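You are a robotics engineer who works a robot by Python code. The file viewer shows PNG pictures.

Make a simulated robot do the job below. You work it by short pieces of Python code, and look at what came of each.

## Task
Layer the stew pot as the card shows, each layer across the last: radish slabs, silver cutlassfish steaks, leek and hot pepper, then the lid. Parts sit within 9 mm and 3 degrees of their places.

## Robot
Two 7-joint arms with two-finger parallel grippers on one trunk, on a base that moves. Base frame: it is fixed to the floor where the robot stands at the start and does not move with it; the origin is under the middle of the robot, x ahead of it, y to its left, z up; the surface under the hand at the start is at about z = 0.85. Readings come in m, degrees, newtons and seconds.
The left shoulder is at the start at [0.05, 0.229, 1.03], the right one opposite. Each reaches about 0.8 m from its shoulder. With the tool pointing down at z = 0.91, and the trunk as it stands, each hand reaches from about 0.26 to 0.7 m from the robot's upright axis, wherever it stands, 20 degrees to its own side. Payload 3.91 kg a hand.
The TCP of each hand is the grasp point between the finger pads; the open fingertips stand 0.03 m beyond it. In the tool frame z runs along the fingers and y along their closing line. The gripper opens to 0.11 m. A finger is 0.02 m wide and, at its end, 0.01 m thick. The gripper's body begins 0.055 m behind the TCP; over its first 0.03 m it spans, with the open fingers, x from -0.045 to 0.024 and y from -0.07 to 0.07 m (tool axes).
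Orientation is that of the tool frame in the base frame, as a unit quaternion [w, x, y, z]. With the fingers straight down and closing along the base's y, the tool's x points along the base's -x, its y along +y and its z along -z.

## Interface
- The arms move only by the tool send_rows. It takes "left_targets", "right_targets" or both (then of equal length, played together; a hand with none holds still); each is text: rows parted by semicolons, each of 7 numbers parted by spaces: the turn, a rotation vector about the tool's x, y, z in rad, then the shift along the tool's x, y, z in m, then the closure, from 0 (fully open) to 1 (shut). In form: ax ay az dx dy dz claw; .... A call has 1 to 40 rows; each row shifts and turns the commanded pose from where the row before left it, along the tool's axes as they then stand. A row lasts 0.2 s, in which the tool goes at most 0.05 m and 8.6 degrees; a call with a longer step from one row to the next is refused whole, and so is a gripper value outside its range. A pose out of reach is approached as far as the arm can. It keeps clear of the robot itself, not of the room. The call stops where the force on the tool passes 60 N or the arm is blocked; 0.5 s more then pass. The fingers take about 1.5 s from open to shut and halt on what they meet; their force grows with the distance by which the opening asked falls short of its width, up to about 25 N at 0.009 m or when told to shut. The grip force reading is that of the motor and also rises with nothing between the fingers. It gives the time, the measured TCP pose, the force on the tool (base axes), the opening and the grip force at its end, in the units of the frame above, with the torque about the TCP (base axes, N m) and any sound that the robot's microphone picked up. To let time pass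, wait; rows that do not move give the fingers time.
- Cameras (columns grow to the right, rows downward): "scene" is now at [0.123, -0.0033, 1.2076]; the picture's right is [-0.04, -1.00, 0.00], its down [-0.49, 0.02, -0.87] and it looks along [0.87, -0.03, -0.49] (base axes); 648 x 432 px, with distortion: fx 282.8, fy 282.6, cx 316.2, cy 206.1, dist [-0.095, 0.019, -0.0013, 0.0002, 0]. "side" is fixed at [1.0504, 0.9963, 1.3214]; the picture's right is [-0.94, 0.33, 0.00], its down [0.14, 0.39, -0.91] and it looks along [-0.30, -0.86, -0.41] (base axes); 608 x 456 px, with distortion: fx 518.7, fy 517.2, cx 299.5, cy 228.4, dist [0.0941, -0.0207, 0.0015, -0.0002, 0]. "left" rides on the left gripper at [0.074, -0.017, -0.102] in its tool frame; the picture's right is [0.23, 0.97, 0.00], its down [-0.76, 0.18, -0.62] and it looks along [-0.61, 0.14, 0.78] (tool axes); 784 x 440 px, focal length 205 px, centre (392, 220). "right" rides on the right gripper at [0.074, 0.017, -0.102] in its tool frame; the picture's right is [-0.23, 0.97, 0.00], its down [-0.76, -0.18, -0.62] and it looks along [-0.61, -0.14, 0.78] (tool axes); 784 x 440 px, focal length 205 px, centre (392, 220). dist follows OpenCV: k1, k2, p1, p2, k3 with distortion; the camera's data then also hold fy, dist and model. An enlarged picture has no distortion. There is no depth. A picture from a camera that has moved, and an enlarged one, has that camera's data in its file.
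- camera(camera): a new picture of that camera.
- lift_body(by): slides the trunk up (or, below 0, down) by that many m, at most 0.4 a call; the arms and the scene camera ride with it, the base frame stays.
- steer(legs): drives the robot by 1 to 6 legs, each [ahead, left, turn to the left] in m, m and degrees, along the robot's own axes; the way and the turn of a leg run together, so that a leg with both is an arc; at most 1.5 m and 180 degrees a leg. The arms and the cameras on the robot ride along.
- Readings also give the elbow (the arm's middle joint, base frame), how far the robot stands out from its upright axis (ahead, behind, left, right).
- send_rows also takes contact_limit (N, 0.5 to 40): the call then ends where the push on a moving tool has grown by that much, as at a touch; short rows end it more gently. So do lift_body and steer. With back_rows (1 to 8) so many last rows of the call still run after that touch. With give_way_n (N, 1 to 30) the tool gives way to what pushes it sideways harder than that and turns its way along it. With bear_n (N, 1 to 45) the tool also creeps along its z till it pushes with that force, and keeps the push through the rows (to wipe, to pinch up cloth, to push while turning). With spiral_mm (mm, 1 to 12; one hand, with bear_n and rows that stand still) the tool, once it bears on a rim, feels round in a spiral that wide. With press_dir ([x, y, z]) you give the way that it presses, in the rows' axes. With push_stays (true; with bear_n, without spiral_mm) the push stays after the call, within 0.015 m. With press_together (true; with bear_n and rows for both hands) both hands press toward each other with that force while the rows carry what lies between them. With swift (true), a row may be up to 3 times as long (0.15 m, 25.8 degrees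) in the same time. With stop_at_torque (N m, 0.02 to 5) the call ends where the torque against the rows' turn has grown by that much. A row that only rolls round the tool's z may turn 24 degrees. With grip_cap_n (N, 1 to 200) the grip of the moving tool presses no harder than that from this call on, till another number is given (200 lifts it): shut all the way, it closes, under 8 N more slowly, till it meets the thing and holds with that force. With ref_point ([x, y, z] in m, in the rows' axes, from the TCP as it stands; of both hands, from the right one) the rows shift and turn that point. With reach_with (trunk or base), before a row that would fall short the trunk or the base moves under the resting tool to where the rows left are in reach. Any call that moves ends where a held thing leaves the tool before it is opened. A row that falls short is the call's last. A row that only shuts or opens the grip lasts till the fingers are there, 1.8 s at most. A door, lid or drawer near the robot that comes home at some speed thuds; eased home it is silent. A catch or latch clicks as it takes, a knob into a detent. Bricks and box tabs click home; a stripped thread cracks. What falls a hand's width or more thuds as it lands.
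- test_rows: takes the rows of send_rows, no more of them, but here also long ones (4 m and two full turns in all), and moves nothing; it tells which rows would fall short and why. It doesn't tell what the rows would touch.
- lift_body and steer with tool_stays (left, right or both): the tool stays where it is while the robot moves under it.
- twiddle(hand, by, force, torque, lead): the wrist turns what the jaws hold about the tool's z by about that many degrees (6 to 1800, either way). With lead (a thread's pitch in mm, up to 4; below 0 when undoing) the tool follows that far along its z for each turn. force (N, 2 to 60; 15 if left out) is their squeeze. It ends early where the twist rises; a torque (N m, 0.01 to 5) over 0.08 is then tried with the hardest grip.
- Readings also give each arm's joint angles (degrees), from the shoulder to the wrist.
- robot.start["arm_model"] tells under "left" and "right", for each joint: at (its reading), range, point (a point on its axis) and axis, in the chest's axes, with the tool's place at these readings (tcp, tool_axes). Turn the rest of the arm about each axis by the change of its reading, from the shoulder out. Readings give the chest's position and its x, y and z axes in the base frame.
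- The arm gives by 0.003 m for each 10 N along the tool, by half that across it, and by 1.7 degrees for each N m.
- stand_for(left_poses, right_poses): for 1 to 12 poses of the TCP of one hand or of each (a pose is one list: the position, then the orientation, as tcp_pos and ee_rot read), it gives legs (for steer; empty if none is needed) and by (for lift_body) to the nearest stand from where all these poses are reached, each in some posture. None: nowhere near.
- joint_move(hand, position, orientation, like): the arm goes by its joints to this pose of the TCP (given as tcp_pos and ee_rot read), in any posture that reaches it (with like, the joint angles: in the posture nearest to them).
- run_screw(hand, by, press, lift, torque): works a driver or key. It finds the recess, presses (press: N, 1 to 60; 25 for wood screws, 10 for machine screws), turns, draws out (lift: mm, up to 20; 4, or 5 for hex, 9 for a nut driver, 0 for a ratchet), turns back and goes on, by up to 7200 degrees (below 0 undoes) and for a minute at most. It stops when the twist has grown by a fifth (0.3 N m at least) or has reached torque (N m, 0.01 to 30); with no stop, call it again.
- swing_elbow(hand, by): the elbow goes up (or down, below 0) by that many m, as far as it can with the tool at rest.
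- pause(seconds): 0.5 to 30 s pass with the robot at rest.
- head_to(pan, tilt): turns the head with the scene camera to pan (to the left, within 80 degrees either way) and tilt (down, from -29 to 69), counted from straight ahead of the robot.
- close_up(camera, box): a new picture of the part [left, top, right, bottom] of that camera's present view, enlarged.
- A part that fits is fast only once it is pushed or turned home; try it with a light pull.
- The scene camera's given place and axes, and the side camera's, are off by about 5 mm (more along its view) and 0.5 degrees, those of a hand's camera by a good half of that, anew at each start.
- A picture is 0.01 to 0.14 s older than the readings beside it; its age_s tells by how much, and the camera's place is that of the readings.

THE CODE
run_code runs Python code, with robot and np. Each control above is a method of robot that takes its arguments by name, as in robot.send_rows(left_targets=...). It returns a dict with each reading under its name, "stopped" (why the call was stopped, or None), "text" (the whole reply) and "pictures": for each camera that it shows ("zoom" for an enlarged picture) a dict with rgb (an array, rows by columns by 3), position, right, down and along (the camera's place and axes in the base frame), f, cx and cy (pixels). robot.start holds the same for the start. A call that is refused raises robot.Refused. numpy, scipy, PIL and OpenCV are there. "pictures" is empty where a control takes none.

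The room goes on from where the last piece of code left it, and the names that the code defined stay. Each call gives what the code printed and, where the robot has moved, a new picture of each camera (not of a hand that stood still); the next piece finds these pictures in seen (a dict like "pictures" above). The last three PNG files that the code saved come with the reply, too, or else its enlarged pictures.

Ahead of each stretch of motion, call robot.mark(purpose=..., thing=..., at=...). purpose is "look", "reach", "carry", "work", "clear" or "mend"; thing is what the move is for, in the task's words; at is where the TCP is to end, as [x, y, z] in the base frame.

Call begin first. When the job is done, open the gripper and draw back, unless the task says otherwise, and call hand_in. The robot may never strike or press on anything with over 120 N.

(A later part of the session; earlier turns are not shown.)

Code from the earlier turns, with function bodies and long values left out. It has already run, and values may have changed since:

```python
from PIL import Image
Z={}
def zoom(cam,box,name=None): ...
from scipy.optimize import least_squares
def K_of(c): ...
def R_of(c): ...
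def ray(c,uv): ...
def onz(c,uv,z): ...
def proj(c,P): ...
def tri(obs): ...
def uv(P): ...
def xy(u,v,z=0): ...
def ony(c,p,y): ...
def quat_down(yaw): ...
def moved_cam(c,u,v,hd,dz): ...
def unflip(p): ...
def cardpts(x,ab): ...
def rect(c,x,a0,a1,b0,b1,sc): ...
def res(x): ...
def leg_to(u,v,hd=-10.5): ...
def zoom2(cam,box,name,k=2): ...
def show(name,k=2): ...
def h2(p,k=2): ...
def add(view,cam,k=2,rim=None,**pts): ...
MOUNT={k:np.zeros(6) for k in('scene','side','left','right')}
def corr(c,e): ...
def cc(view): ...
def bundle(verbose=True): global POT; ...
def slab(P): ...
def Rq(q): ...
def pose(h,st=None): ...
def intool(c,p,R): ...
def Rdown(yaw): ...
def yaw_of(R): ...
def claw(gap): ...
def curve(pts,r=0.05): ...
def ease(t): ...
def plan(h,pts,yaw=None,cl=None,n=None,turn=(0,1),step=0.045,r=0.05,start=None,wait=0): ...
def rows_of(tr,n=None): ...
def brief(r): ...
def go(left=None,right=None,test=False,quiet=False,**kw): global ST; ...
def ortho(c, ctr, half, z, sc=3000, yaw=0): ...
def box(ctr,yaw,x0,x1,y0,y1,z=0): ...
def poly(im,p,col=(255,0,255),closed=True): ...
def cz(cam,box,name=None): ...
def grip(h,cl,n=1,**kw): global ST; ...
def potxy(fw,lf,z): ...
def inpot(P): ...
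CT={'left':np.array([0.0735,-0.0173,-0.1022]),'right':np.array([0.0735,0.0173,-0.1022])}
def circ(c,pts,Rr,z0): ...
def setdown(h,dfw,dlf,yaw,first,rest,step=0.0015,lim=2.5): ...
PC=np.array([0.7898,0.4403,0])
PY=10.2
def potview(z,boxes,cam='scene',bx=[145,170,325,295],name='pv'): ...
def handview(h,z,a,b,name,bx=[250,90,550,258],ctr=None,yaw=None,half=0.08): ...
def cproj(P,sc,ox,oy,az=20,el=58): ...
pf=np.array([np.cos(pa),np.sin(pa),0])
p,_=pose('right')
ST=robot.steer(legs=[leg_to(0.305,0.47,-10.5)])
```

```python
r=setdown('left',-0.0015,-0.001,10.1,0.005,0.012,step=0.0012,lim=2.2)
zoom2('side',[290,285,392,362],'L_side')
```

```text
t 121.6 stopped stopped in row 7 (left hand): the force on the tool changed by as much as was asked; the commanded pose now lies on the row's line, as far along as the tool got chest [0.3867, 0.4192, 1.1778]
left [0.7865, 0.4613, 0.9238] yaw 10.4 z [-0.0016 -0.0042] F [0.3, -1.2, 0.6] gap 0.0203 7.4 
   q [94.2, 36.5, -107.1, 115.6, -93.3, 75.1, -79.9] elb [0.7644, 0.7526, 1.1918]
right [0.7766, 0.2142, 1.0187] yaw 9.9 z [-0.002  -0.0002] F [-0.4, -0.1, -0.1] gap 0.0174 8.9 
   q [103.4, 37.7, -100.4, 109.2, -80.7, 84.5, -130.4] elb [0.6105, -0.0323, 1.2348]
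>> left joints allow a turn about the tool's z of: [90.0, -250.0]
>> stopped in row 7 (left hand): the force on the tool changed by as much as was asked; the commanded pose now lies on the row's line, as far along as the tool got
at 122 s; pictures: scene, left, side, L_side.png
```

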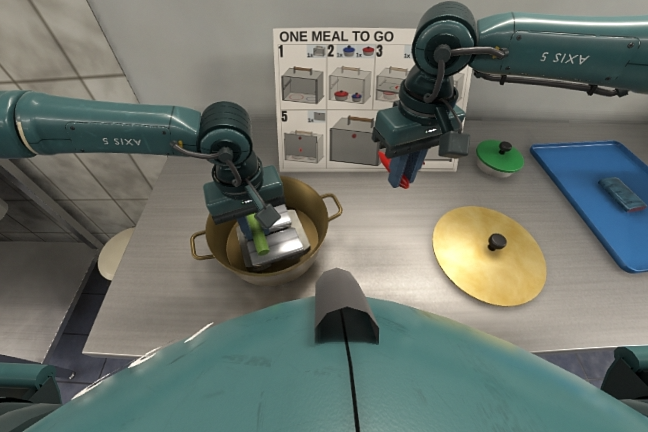

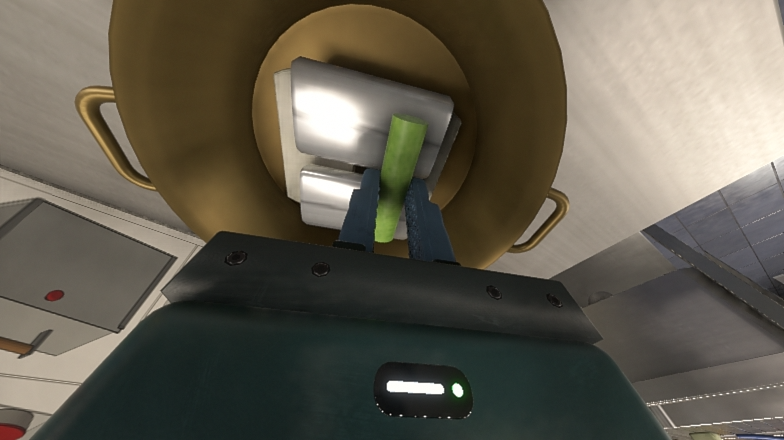

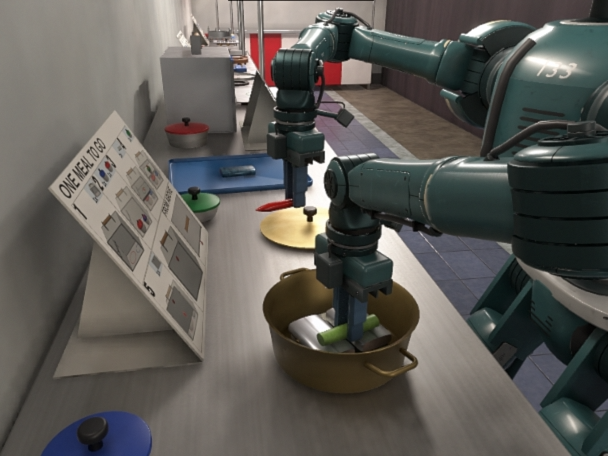

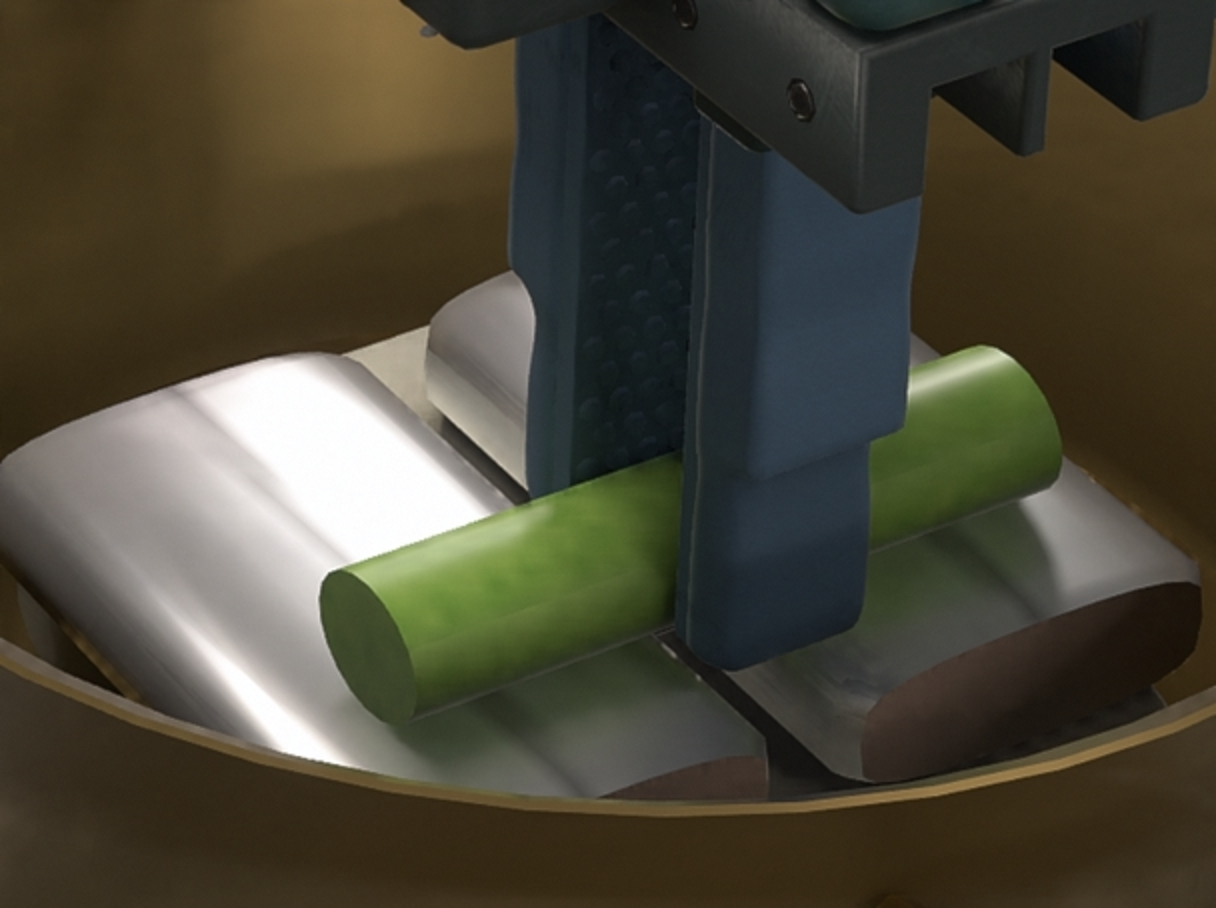

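```python
robot.mark(purpose='clear',thing='leek',at=potxy(0.02,0.21,1.05).tolist())
grip('left',claw(0.031))
robot.mark(purpose='carry',thing='hot pepper',at=potxy(-0.027,-0.022,0.923).tolist())
p,_=pose('left')
tl=plan('left',[(p[0],p[1],1.02),potxy(0.02,0.21,1.05)],PY,turn=(0.4,1),r=0.05,n=11)
tl=[(a,b,(0.0 if a[2]>0.975 else c)) for a,b,c in tl]
tr_=plan('right',[potxy(-0.027,-0.022,1.0),potxy(-0.027,-0.022,0.965)],PY,wait=4,n=11,r=0.04)
print(min(np.linalg.norm((a[0]-b[0])[:2]) for a,b in zip(tl+[tl[-1]]*5,tr_)))
go(tl,tr_)
c=potview(0.899,[(0,.022,.045,.0105)],'right',[190,10,650,268],'pot_r15')
zoom2('side',[280,265,400,355],'P_side2')
```

```text
t 122.2 stopped None chest [0.3867, 0.4192, 1.1778]
left [0.7865, 0.4614, 0.9238] yaw 10.4 z [-0.0016 -0.0042] F [-0.2, 0.9, 0.1] gap 0.0313 0.1 
   q [94.2, 36.5, -107.1, 115.6, -93.3, 75.1, -79.9] elb [0.7644, 0.7526, 1.1918]
right [0.7766, 0.2142, 1.0188] yaw 9.9 z [-0.002  -0.0002] F [1.2, 0.2, 0.2] gap 0.0174 8.8 
   q [103.4, 37.7, -100.4, 109.2, -80.7, 84.5, -130.4] elb [0.6105, -0.0323, 1.2348]
>> left joints allow a turn about the tool's z of: [90.0, -250.0]
0.2367129062810053
t 125.5 stopped None chest [0.3852, 0.4174, 1.1785]
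left [0.7723, 0.6498, 1.0484] yaw 9.9 z [0. 0.] F [-0.8, -0.1, -0.1] gap 0.1099 0.1 
   q [108.8, 75.8, -97.7, 128.5, -79.7, 95.3, -106.5] elb [0.6204, 0.9113, 1.2079]
right [0.7683, 0.412, 0.9637] yaw 10.3 z [-0.0005  0.006 ] F [0.5, -0.2, -1.0] gap 0.0174 8.1 
   q [96.5, 4.0, -101.0, 95.8, -84.5, 78.5, -110.4] elb [0.699, 0.126, 1.2082]
>> left joints allow a turn about the tool's z of: [60.0, -280.0]
>> right joints allow a turn about the tool's z of: [310.0, -60.0]
at 126 s; pictures: scene, right, left, side, pot_r15_o.png, P_side2.png
```

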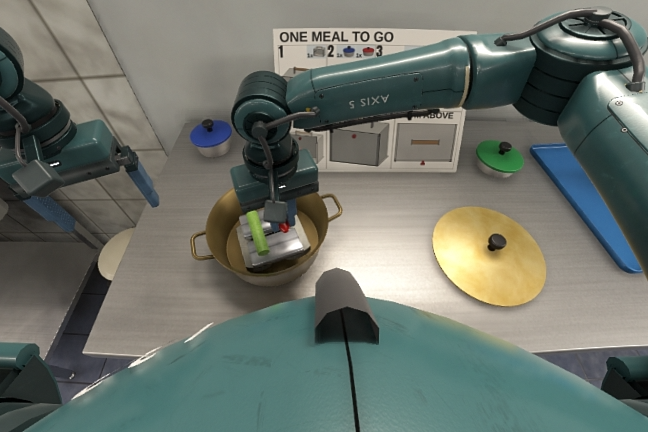

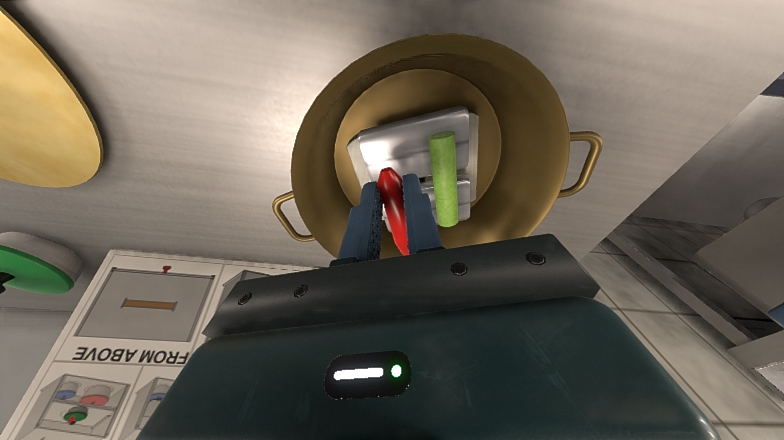

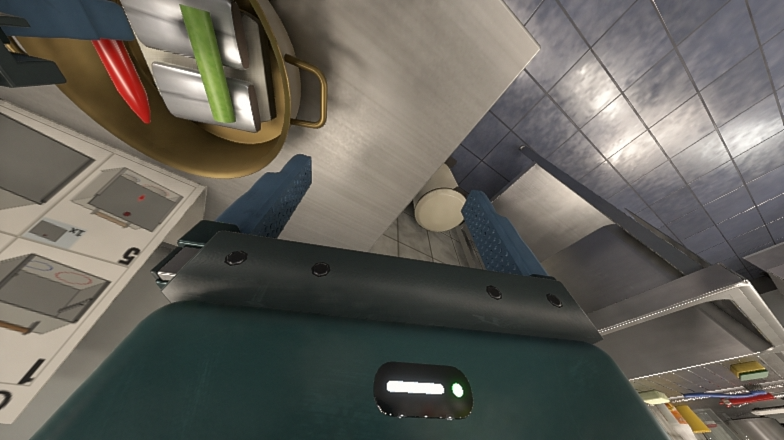

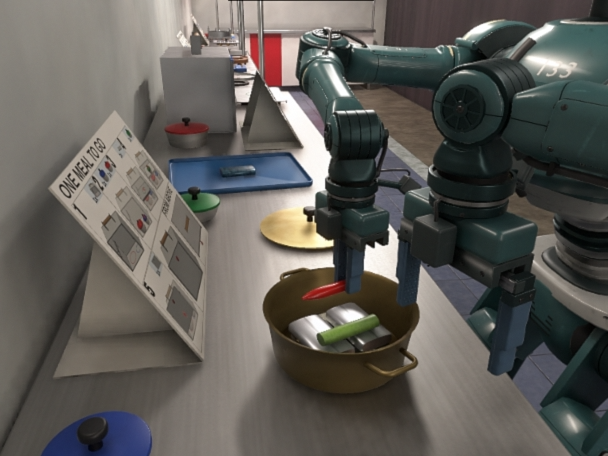

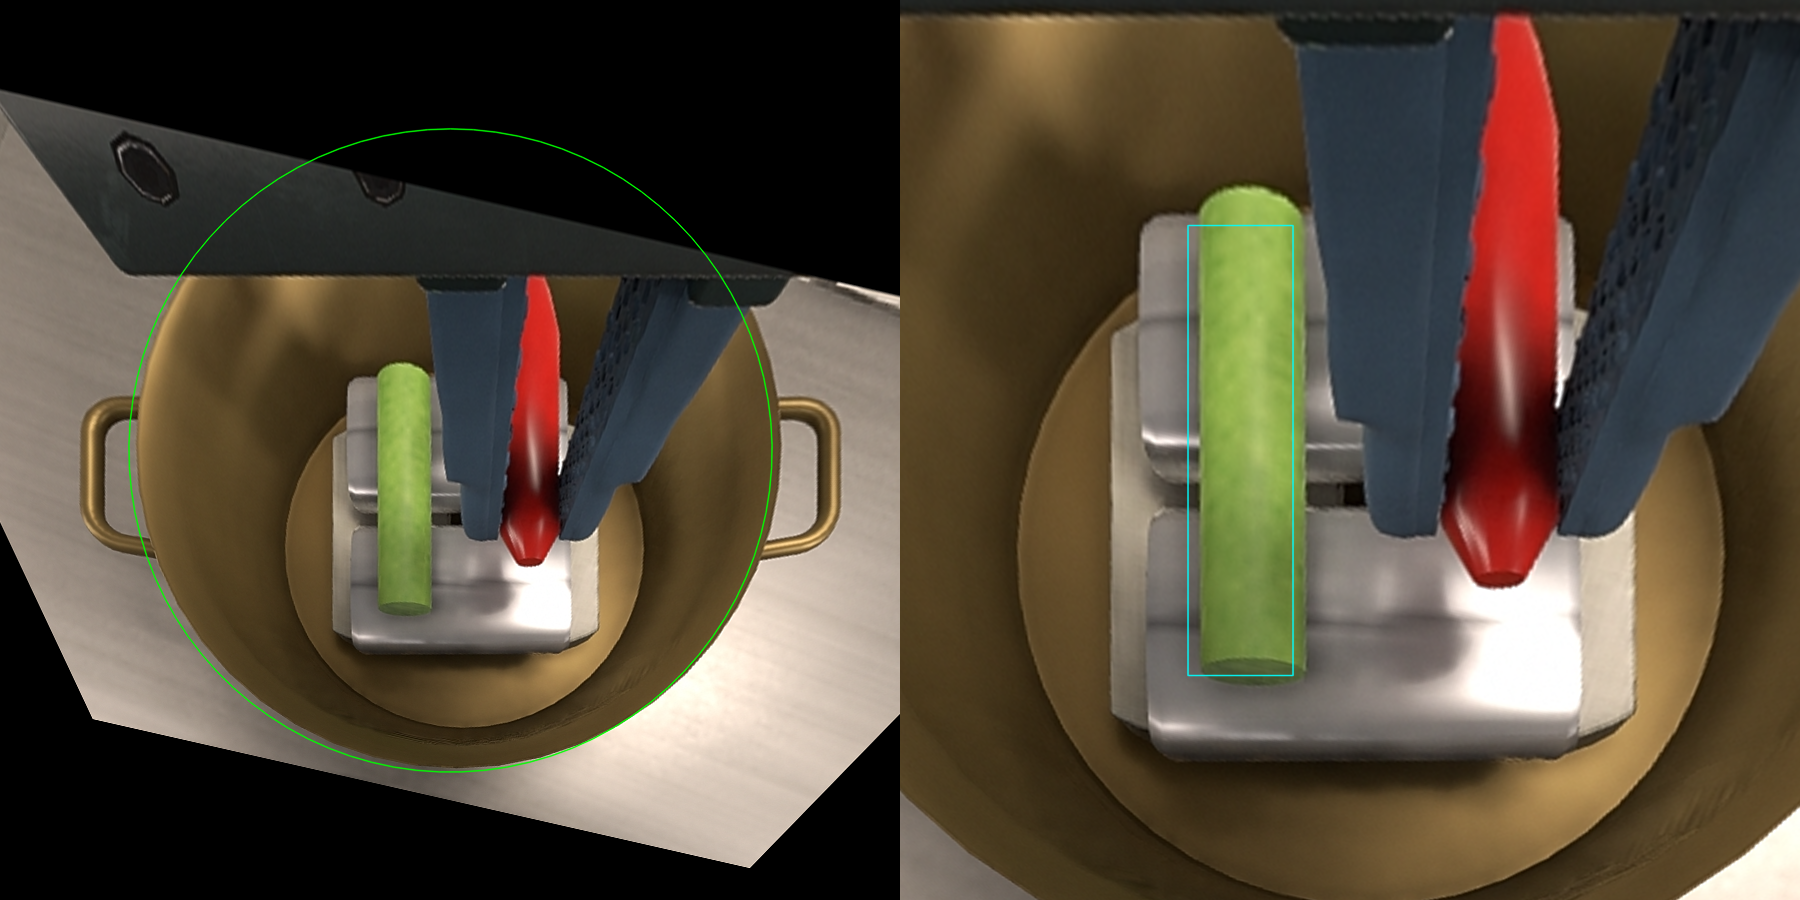

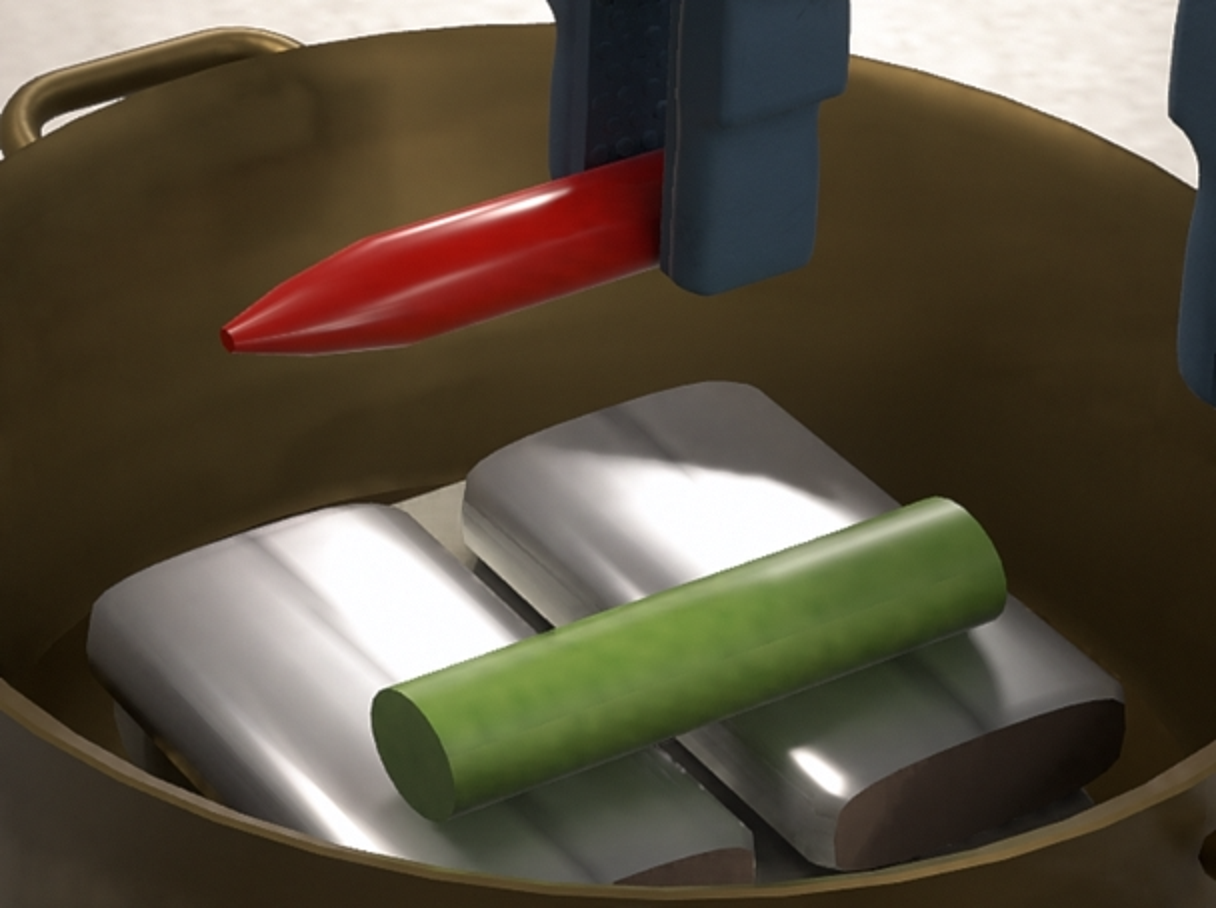

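```python
p,R=pose('right');q=p+potxy(-0.001,0,0)-PC;q[2]=0.933
go(right=plan('right',[q],PY,n=3),quiet=True)
r=setdown('right',0,0,10.2,0.004,0.012,step=0.0012,lim=2.2)
c=potview(0.898,[(0,.022,.045,.0105),(0,-.022,.046,.009)],'right',[150,0,690,303],'pot_r16')
zoom2('side',[280,275,400,365],'P_side3')
```

```text
t 129.0 stopped stopped in row 10 (right hand): the force on the tool changed by as much as was asked; the commanded pose now lies on the row's line, as far along as the tool got chest [0.3851, 0.4174, 1.1785]
left [0.7722, 0.6498, 1.0484] yaw 9.9 z [0. 0.] F [-0.5, -0.9, 0.4] gap 0.1099 0.1 
   q [108.8, 75.8, -97.7, 128.5, -79.7, 95.3, -106.5] elb [0.6204, 0.9113, 1.2079]
right [0.7663, 0.414, 0.9235] yaw 9.9 z [ 0.0063 -0.0035] F [-0.9, 0.0, 0.4] gap 0.0174 8.1 
   q [92.8, 2.8, -104.7, 94.8, -88.9, 75.4, -108.9] elb [0.6988, 0.129, 1.1879]
>> right joints allow a turn about the tool's z of: [280.0, -60.0]
>> stopped in row 10 (right hand): the force on the tool changed by as much as was asked; the commanded pose now lies on the row's line, as far along as the tool got
at 129 s; pictures: scene, right, side, pot_r16_o.png, P_side3.png
```

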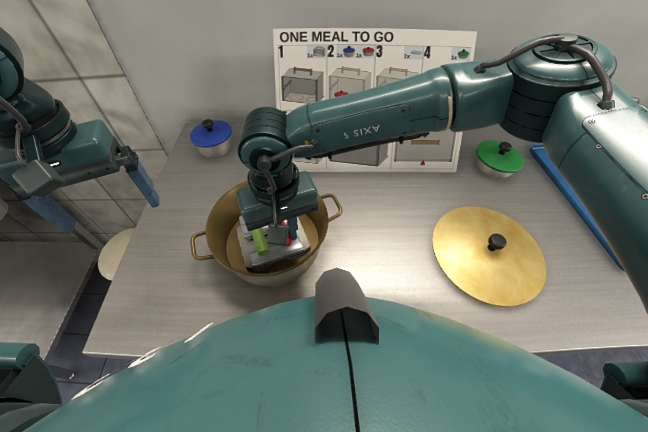

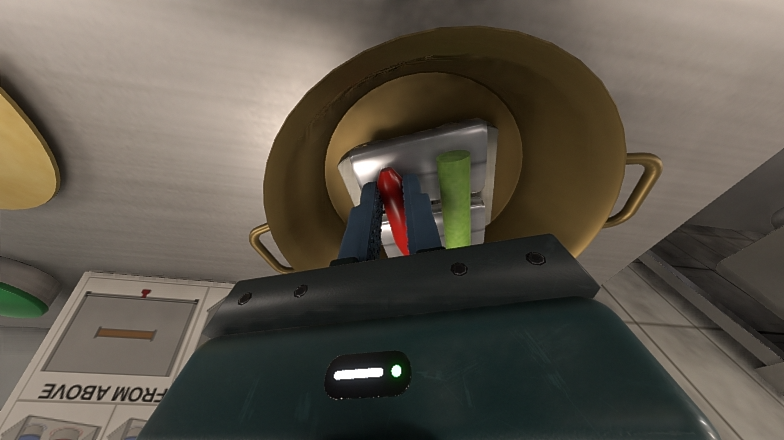

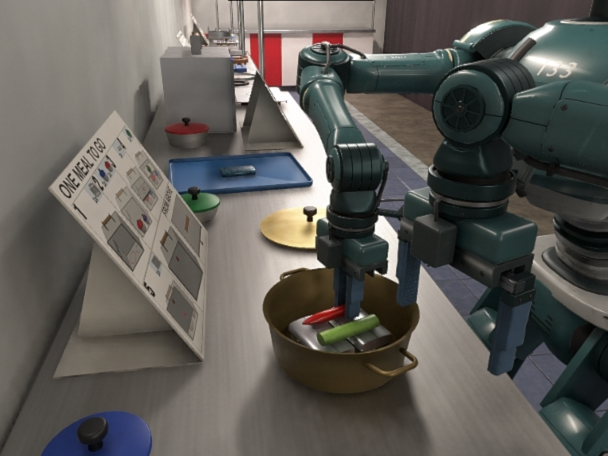

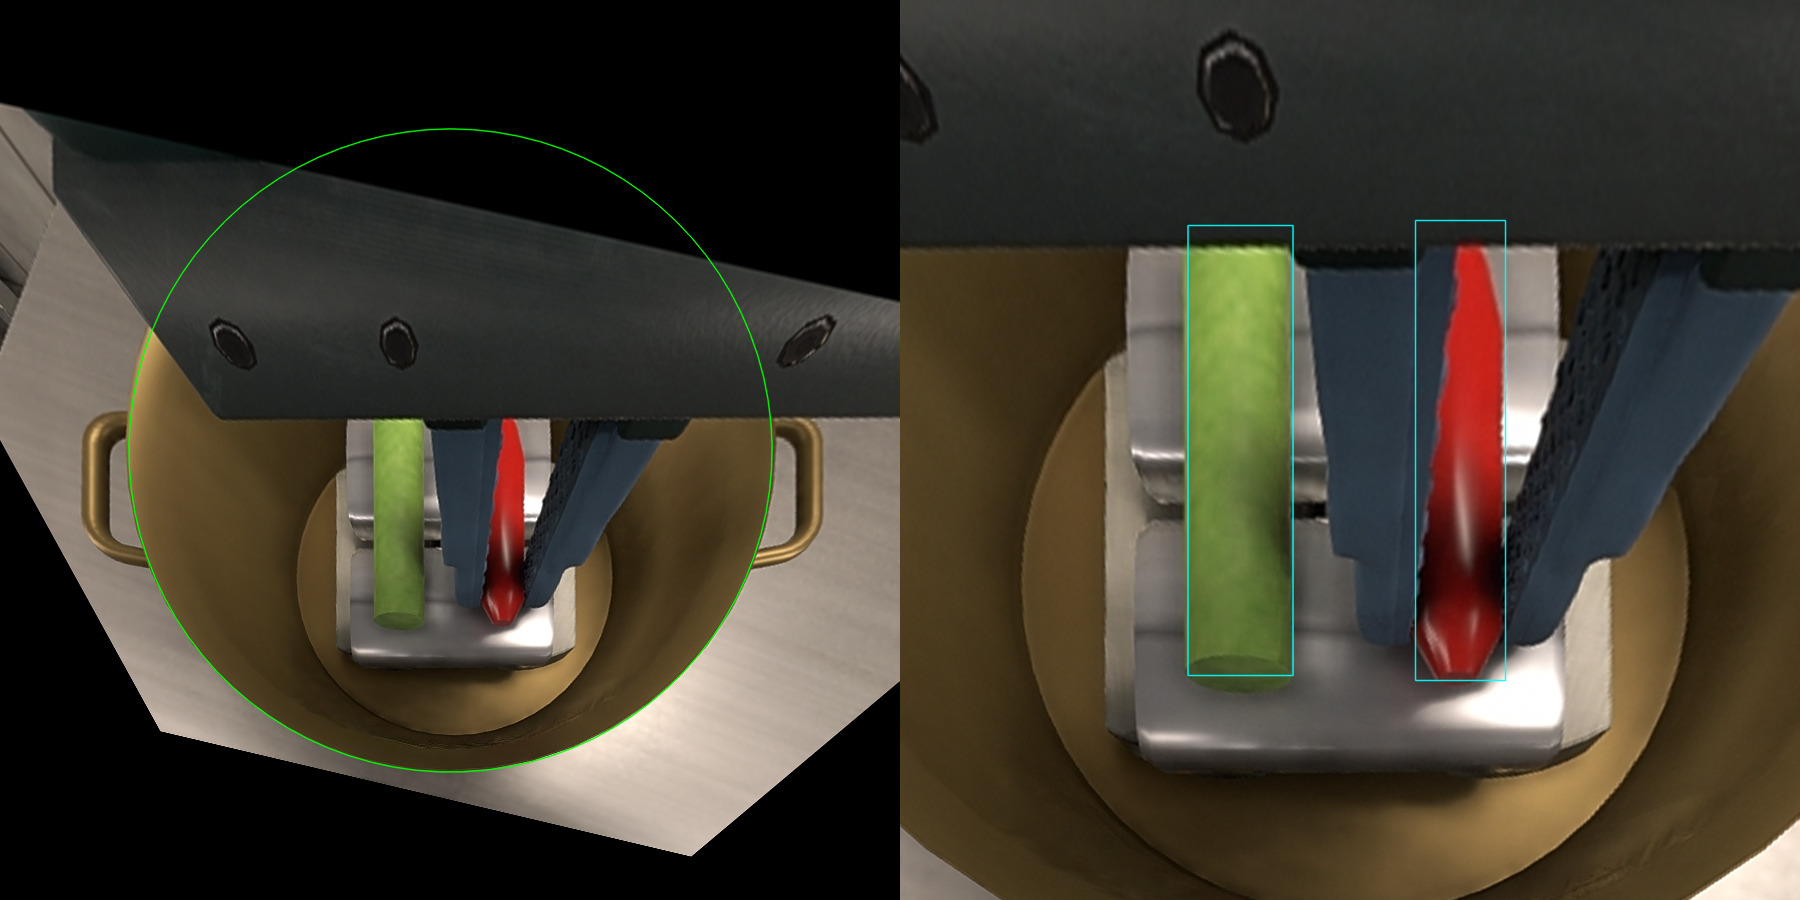

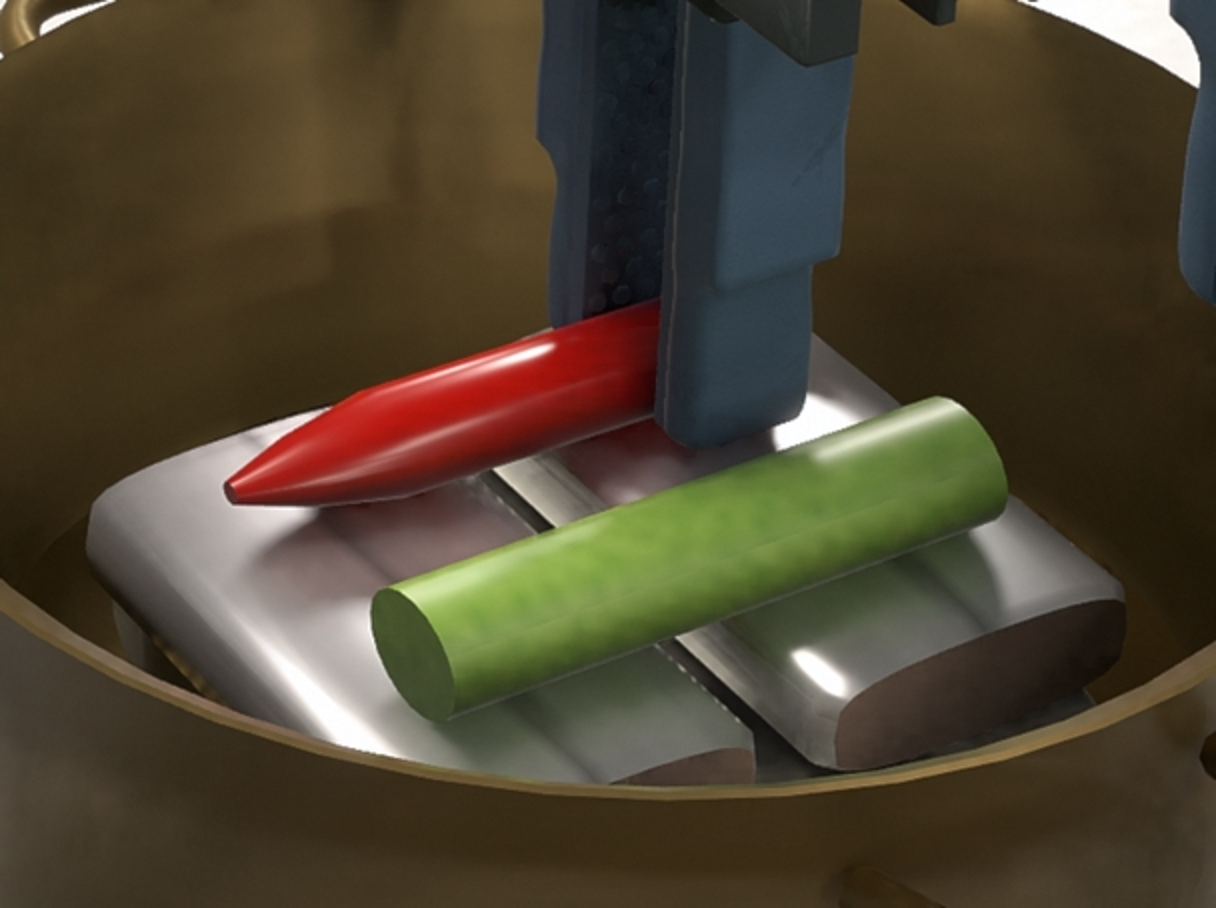

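```python
ch=cz('scene',[410,195,570,310],'lid17');show('lid17')
cs=cz('side',[255,180,365,262],'lid17s');show('lid17s')
c5=corr(Z['lid_l5'],MOUNT['left']);c9=corr(Z['lid_r9'],MOUNT['right']);c14=corr(Z['hold14'],MOUNT['side'])
K,rs=tri([(c5,h2((594,639))),(c9,(329,279)),(c14,h2((579,292)))]);print(K,rs,proj(ch,K)*2,proj(cs,K)*2)
lr=[(c5,h2([(160,440),(245,262),(400,116),(650,37),(850,85),(980,240),(1011,390),(980,550),(870,725),(700,856)])),(c9,[(148,160),(175,72),(290,25),(420,67),(520,175),(545,280),(510,370),(400,415),(270,370),(175,260)])]
s=least_squares(lambda x:np.concatenate([np.linalg.norm(onz(c,p,x[2])[:,:2]-x[:2],axis=1)-x[3] for c,p in lr]),[0.684,0.026,0.86,0.107]);print(s.x,s.fun.std())
def onaxis(c,px,K):
    v=ray(c,px)[0];t=(K[:2]-c['position'][:2])@v[:2]/(v[:2]@v[:2]);return c['position']+t*v
for px in[(537,300),(537,322),(621,322),(558,370)]:print(onaxis(c14,h2(px),K))
```

```text
[0.6823 0.0379 0.8992] [0.001  0.0008 0.0007] [670.2464 328.646 ] [605.8295 313.769 ]
[0.6823 0.0383 0.8609 0.1079] 0.0008441308395017414
[0.6957 0.033  0.8965]
[0.6956 0.0331 0.8881]
[0.6678 0.0437 0.8885]
[0.6885 0.0356 0.8695]
at 129 s; pictures: lid17.png, lid17s.png
```

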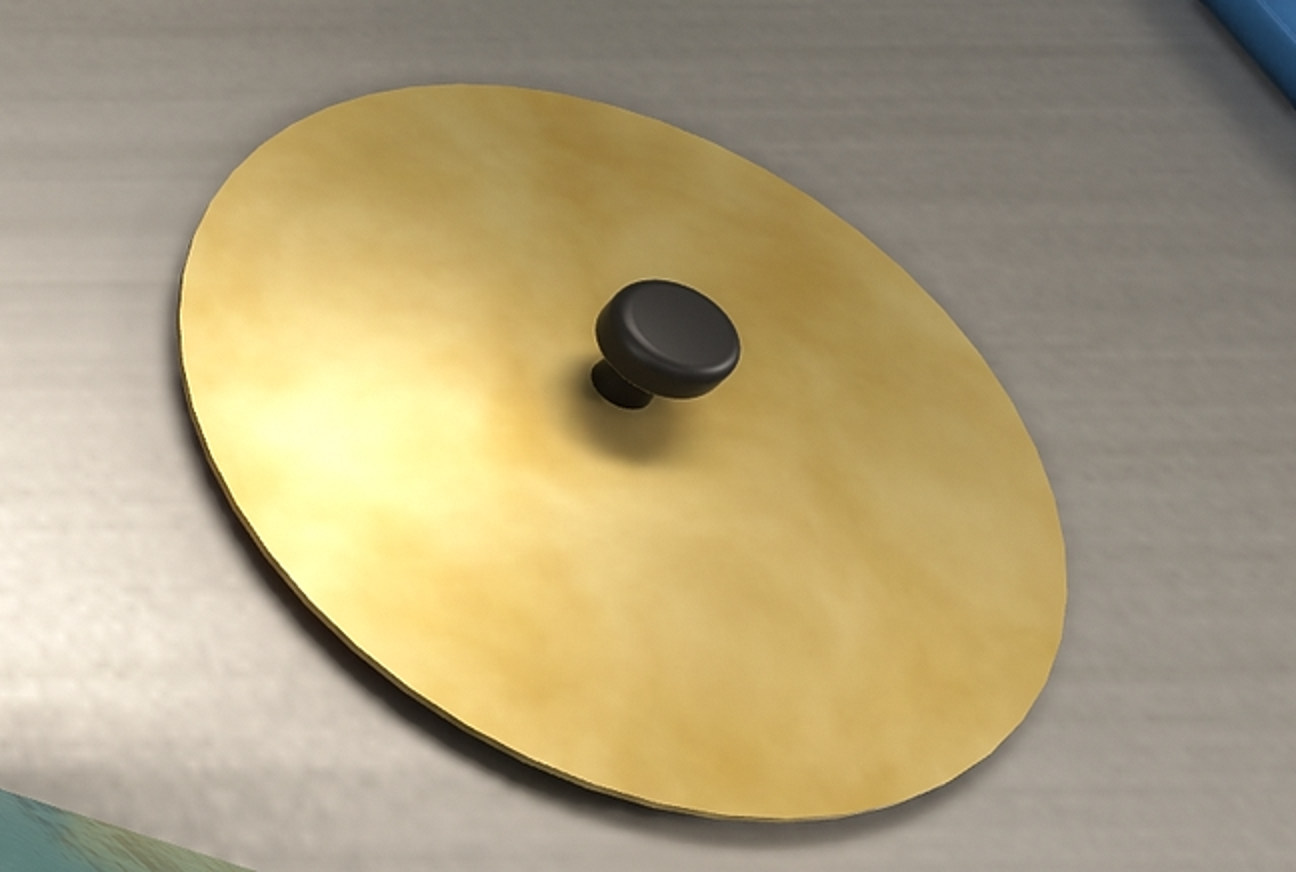

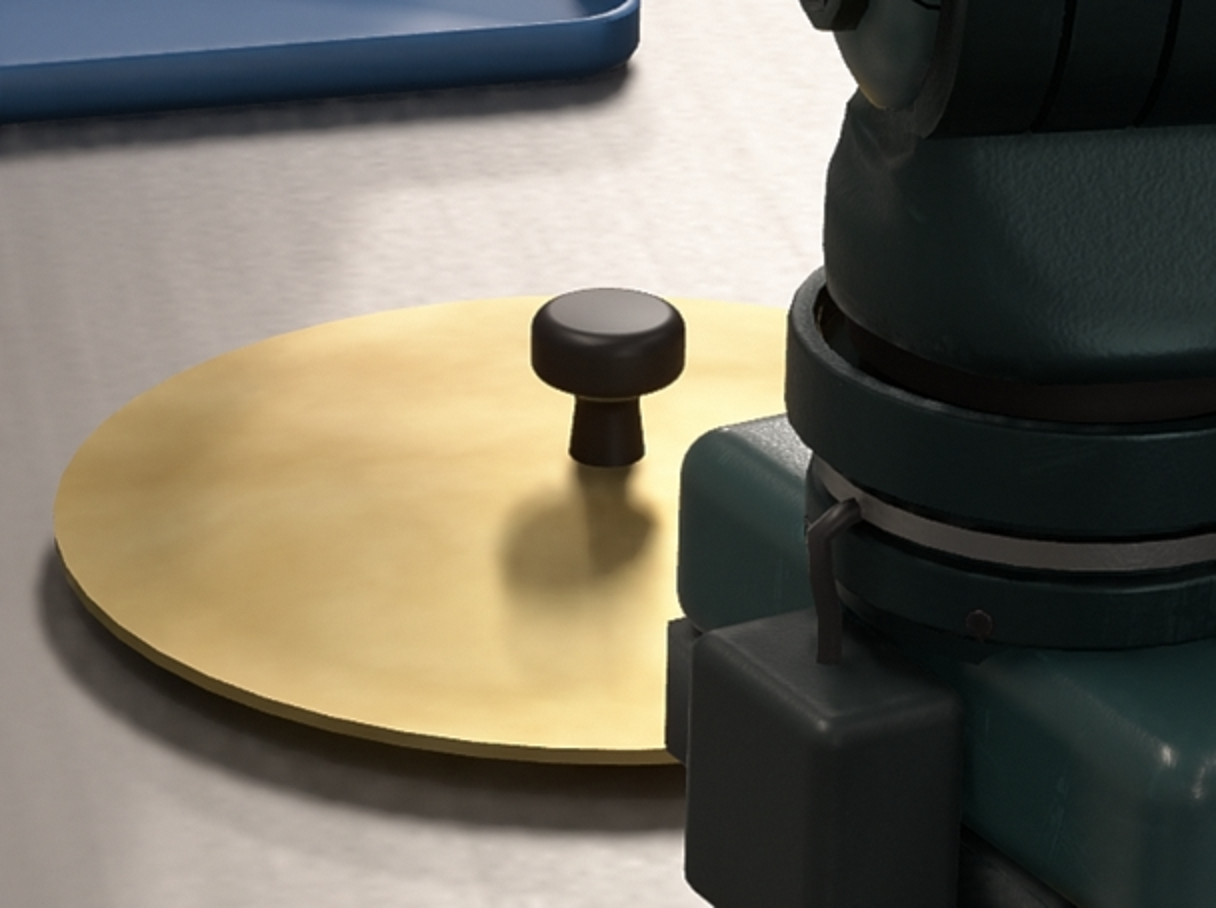

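```python
robot.mark(purpose='clear',thing='hot pepper',at=[0.766,0.414,1.0])
grip('right',claw(0.027))
robot.mark(purpose='reach',thing='lid',at=[K[0],K[1],0.9075])
p,_=pose('right')
tr_=plan('right',[(p[0],p[1],1.02),(K[0],K[1],1.01),(K[0],K[1],0.947)],PY,r=0.05)
tr_=[(a,b,(claw(0.056) if (a[2]>0.975 or i>6) else c)) for i,(a,b,c) in enumerate(tr_)]
print([(inpot(a).round(3).tolist(),round(c,2)) for a,b,c in tr_[:8]])
tt=robot.test_rows(right_targets=rows_of(tr_))['text'];print(tt)
if 'every row' in tt: go(right=tr_)
c=potview(0.898,[(0,.022,.045,.0105),(0,-.022,.046,.009)],bx=[178,168,358,293])
c=handview('right',0.895,0.015,0.015,'K_pre',half=0.06)
zoom2('side',[255,255,435,400],'layers')
```

```text
t 129.5 stopped None chest [0.3851, 0.4174, 1.1785]
left [0.7723, 0.6498, 1.0484] yaw 9.9 z [0. 0.] F [0.6, 0.6, 0.7] gap 0.1099 0.0 
   q [108.9, 75.8, -97.7, 128.5, -79.7, 95.3, -106.5] elb [0.6204, 0.9113, 1.2079]
right [0.7663, 0.414, 0.9235] yaw 9.9 z [ 0.0063 -0.0035] F [0.2, -1.2, 0.4] gap 0.0273 0.0 
   q [92.8, 2.8, -104.7, 94.8, -88.9, 75.4, -108.9] elb [0.6988, 0.129, 1.1879]
>> right joints allow a turn about the tool's z of: [280.0, -60.0]
[([-0.028, -0.022, 0.924], 0.75), ([-0.028, -0.022, 0.927], 0.75), ([-0.028, -0.022, 0.939], 0.75), ([-0.028, -0.022, 0.958], 0.75), ([-0.028, -0.023, 0.983], 0.49), ([-0.034, -0.036, 1.01], 0.49), ([-0.047, -0.068, 1.019], 0.49), ([-0.063, -0.106, 1.018], 0.49)]
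every row is in reach
t 133.5 stopped None chest [0.3852, 0.4175, 1.1782]
left [0.7723, 0.6498, 1.0484] yaw 9.9 z [0. 0.] F [0.3, -0.1, -0.3] gap 0.1099 0.0 
   q [108.9, 75.8, -97.6, 128.5, -79.7, 95.4, -106.5] elb [0.6204, 0.9113, 1.2079]
right [0.6844, 0.037, 0.9472] yaw 10.3 z [0.002  0.0002] F [0.0, -0.4, -0.4] gap 0.0563 0.1 
   q [96.4, 75.4, -105.5, 122.6, -93.8, 81.2, -153.6] elb [0.4332, -0.1232, 1.1832]
>> right joints allow a turn about the tool's z of: [320.0, -10.0]
tcp by cam [0.684  0.0381 0.947 ] read [0.6844 0.037  0.9472]
drawn at [0.6842 0.0375 0.9471] 10.326603359152525
at 133 s; pictures: scene, right, side, pv_o.png, K_pre_o.png, layers.png
```

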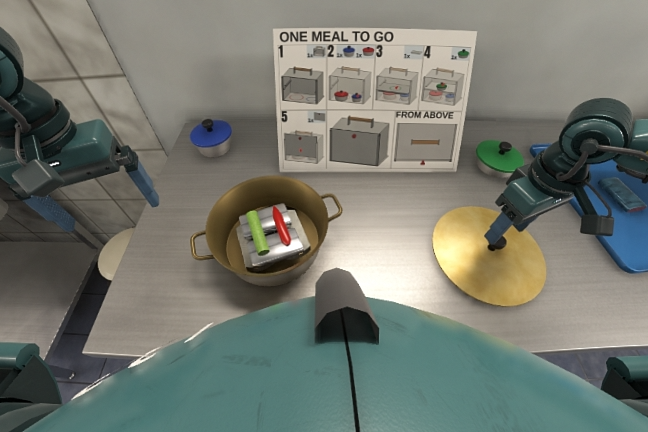

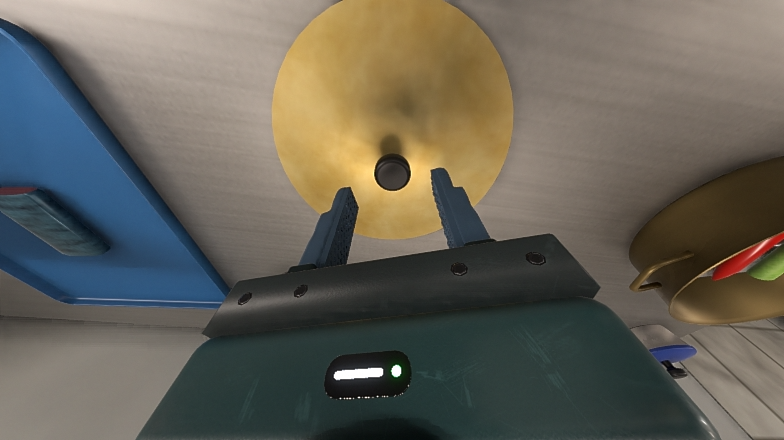

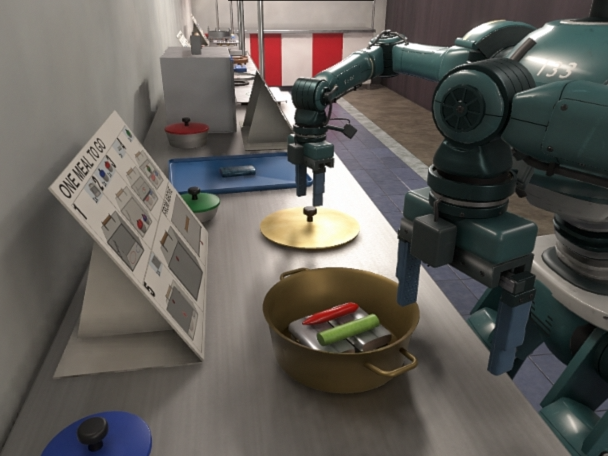

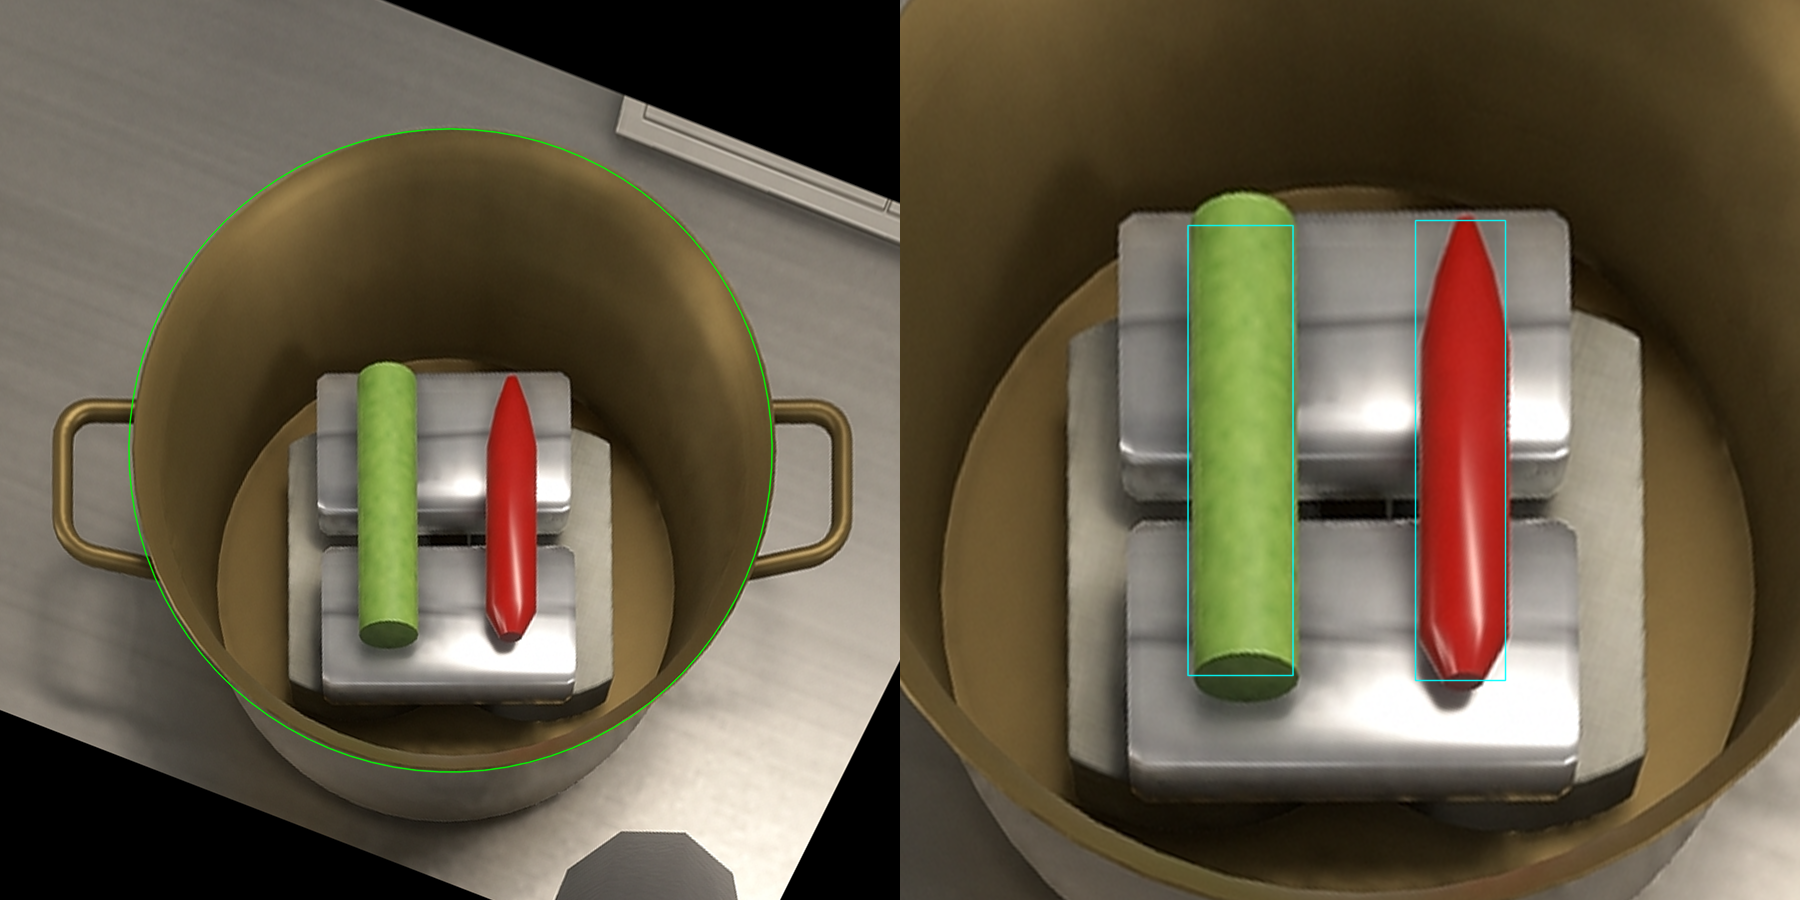

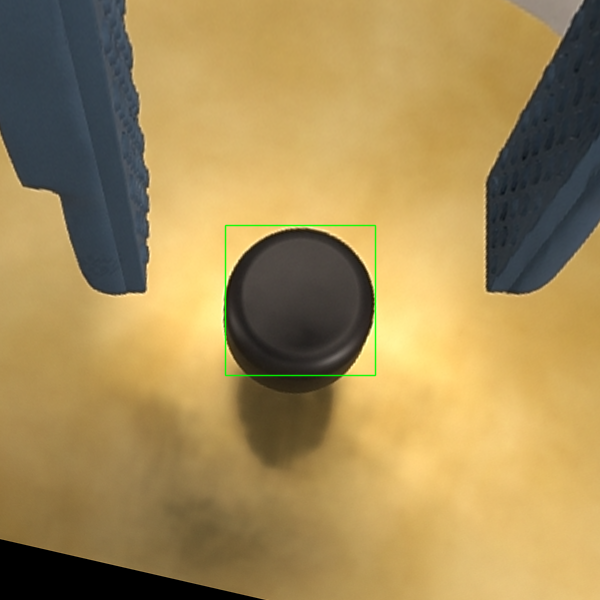

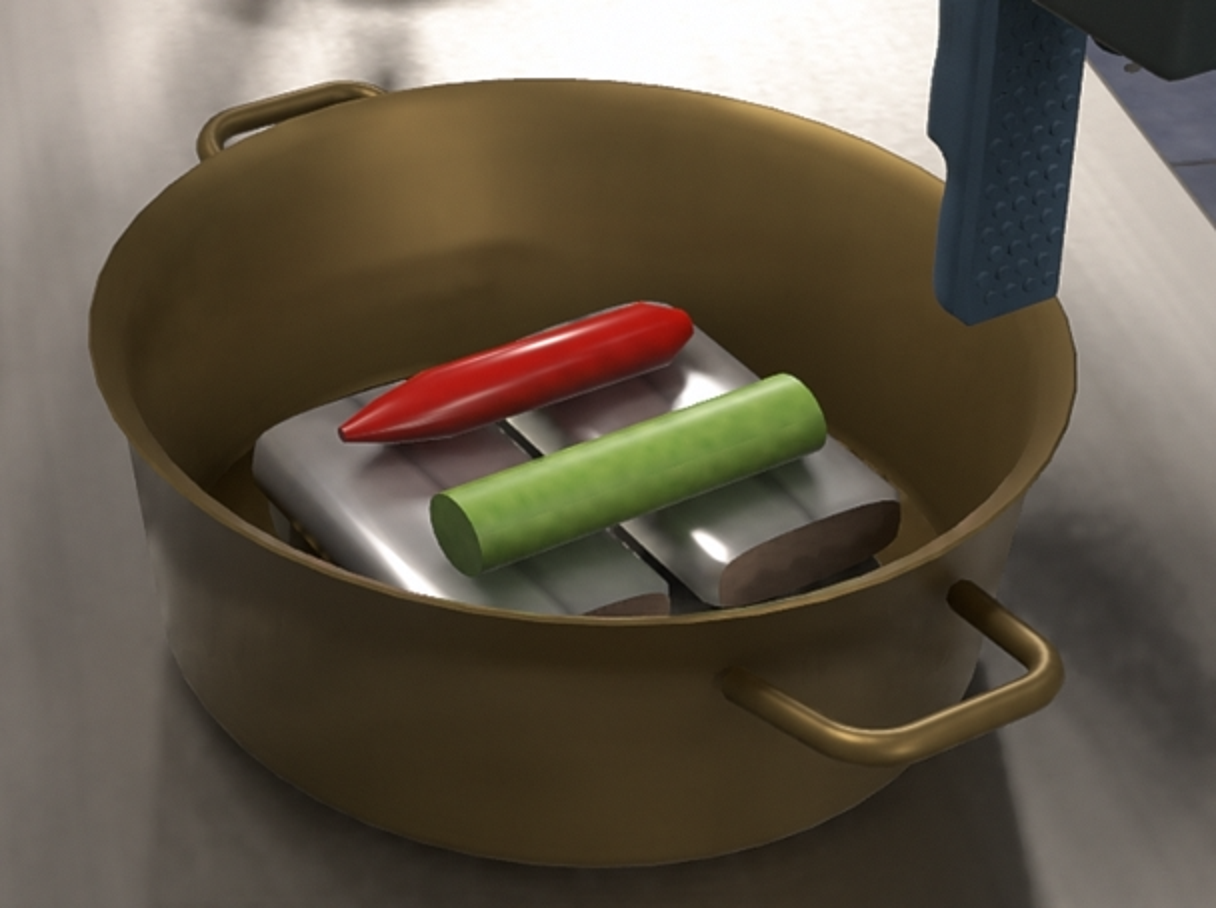

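```python
go(right=plan('right',[(0.6826,0.0368,0.9085)],PY,n=4))
if not ST['stopped'] and abs(ST['right_contact_force'][2])<3: grip('right',1,grip_cap_n=22)
c=handview('right',0.895,0.015,0.015,'K_in',half=0.06)
def lidview(name,zl,ctr=None):
    c=cz('right',[150,0,630,270],name);p,R=pose('right');pc=Z[name]['position']-R.apply(CT['right']);ctr=pc if ctr is None else ctr
    im,tp=ortho(c,ctr,0.15,zl,3000,PY);poly(im,tp([ctr+[0.1075*np.cos(t),0.1075*np.sin(t),0] for t in np.linspace(0,6.283,90)]),(0,255,0));Image.fromarray(im).save(name+'_o.png');return c
c=lidview('lid_in',0.861);ZG=pose('right')[0][2]
```

```text
t 134.7 stopped None chest [0.3851, 0.4175, 1.1785]
left [0.7723, 0.6498, 1.0485] yaw 9.9 z [0. 0.] F [-0.6, 0.0, 0.3] gap 0.1099 0.1 
   q [108.9, 75.8, -97.7, 128.5, -79.7, 95.3, -106.5] elb [0.6204, 0.9113, 1.2079]
right [0.6813, 0.0366, 0.9073] yaw 10.2 z [-0.0043  0.0036] F [1.0, -0.2, 0.7] gap 0.0563 0.0 
   q [93.3, 74.1, -110.3, 121.0, -97.9, 75.2, -153.1] elb [0.4369, -0.1241, 1.1797]
>> right joints allow a turn about the tool's z of: [320.0, -20.0]
t 136.0 stopped None chest [0.3851, 0.4175, 1.1784]
left [0.7723, 0.6499, 1.0484] yaw 9.9 z [0. 0.] F [0.2, -0.1, 0.3] gap 0.1099 0.0 
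   q [108.9, 75.8, -97.6, 128.5, -79.7, 95.3, -106.5] elb [0.6204, 0.9113, 1.2079]
right [0.681, 0.0367, 0.9074] yaw 10.2 z [-0.0043  0.0036] F [0.4, -0.8, -0.1] gap 0.0288 19.6 
   q [93.2, 74.2, -110.2, 121.1, -97.9, 75.2, -153.1] elb [0.4401, -0.1228, 1.1763]
>> right joints allow a turn about the tool's z of: [320.0, -20.0]
tcp by cam [0.6807 0.0373 0.9079] read [0.681  0.0367 0.9074]
drawn at [0.6808 0.037  0.9076] 10.212032307678601
at 136 s; pictures: scene, right, side, K_in_o.png, lid_in_o.png
```

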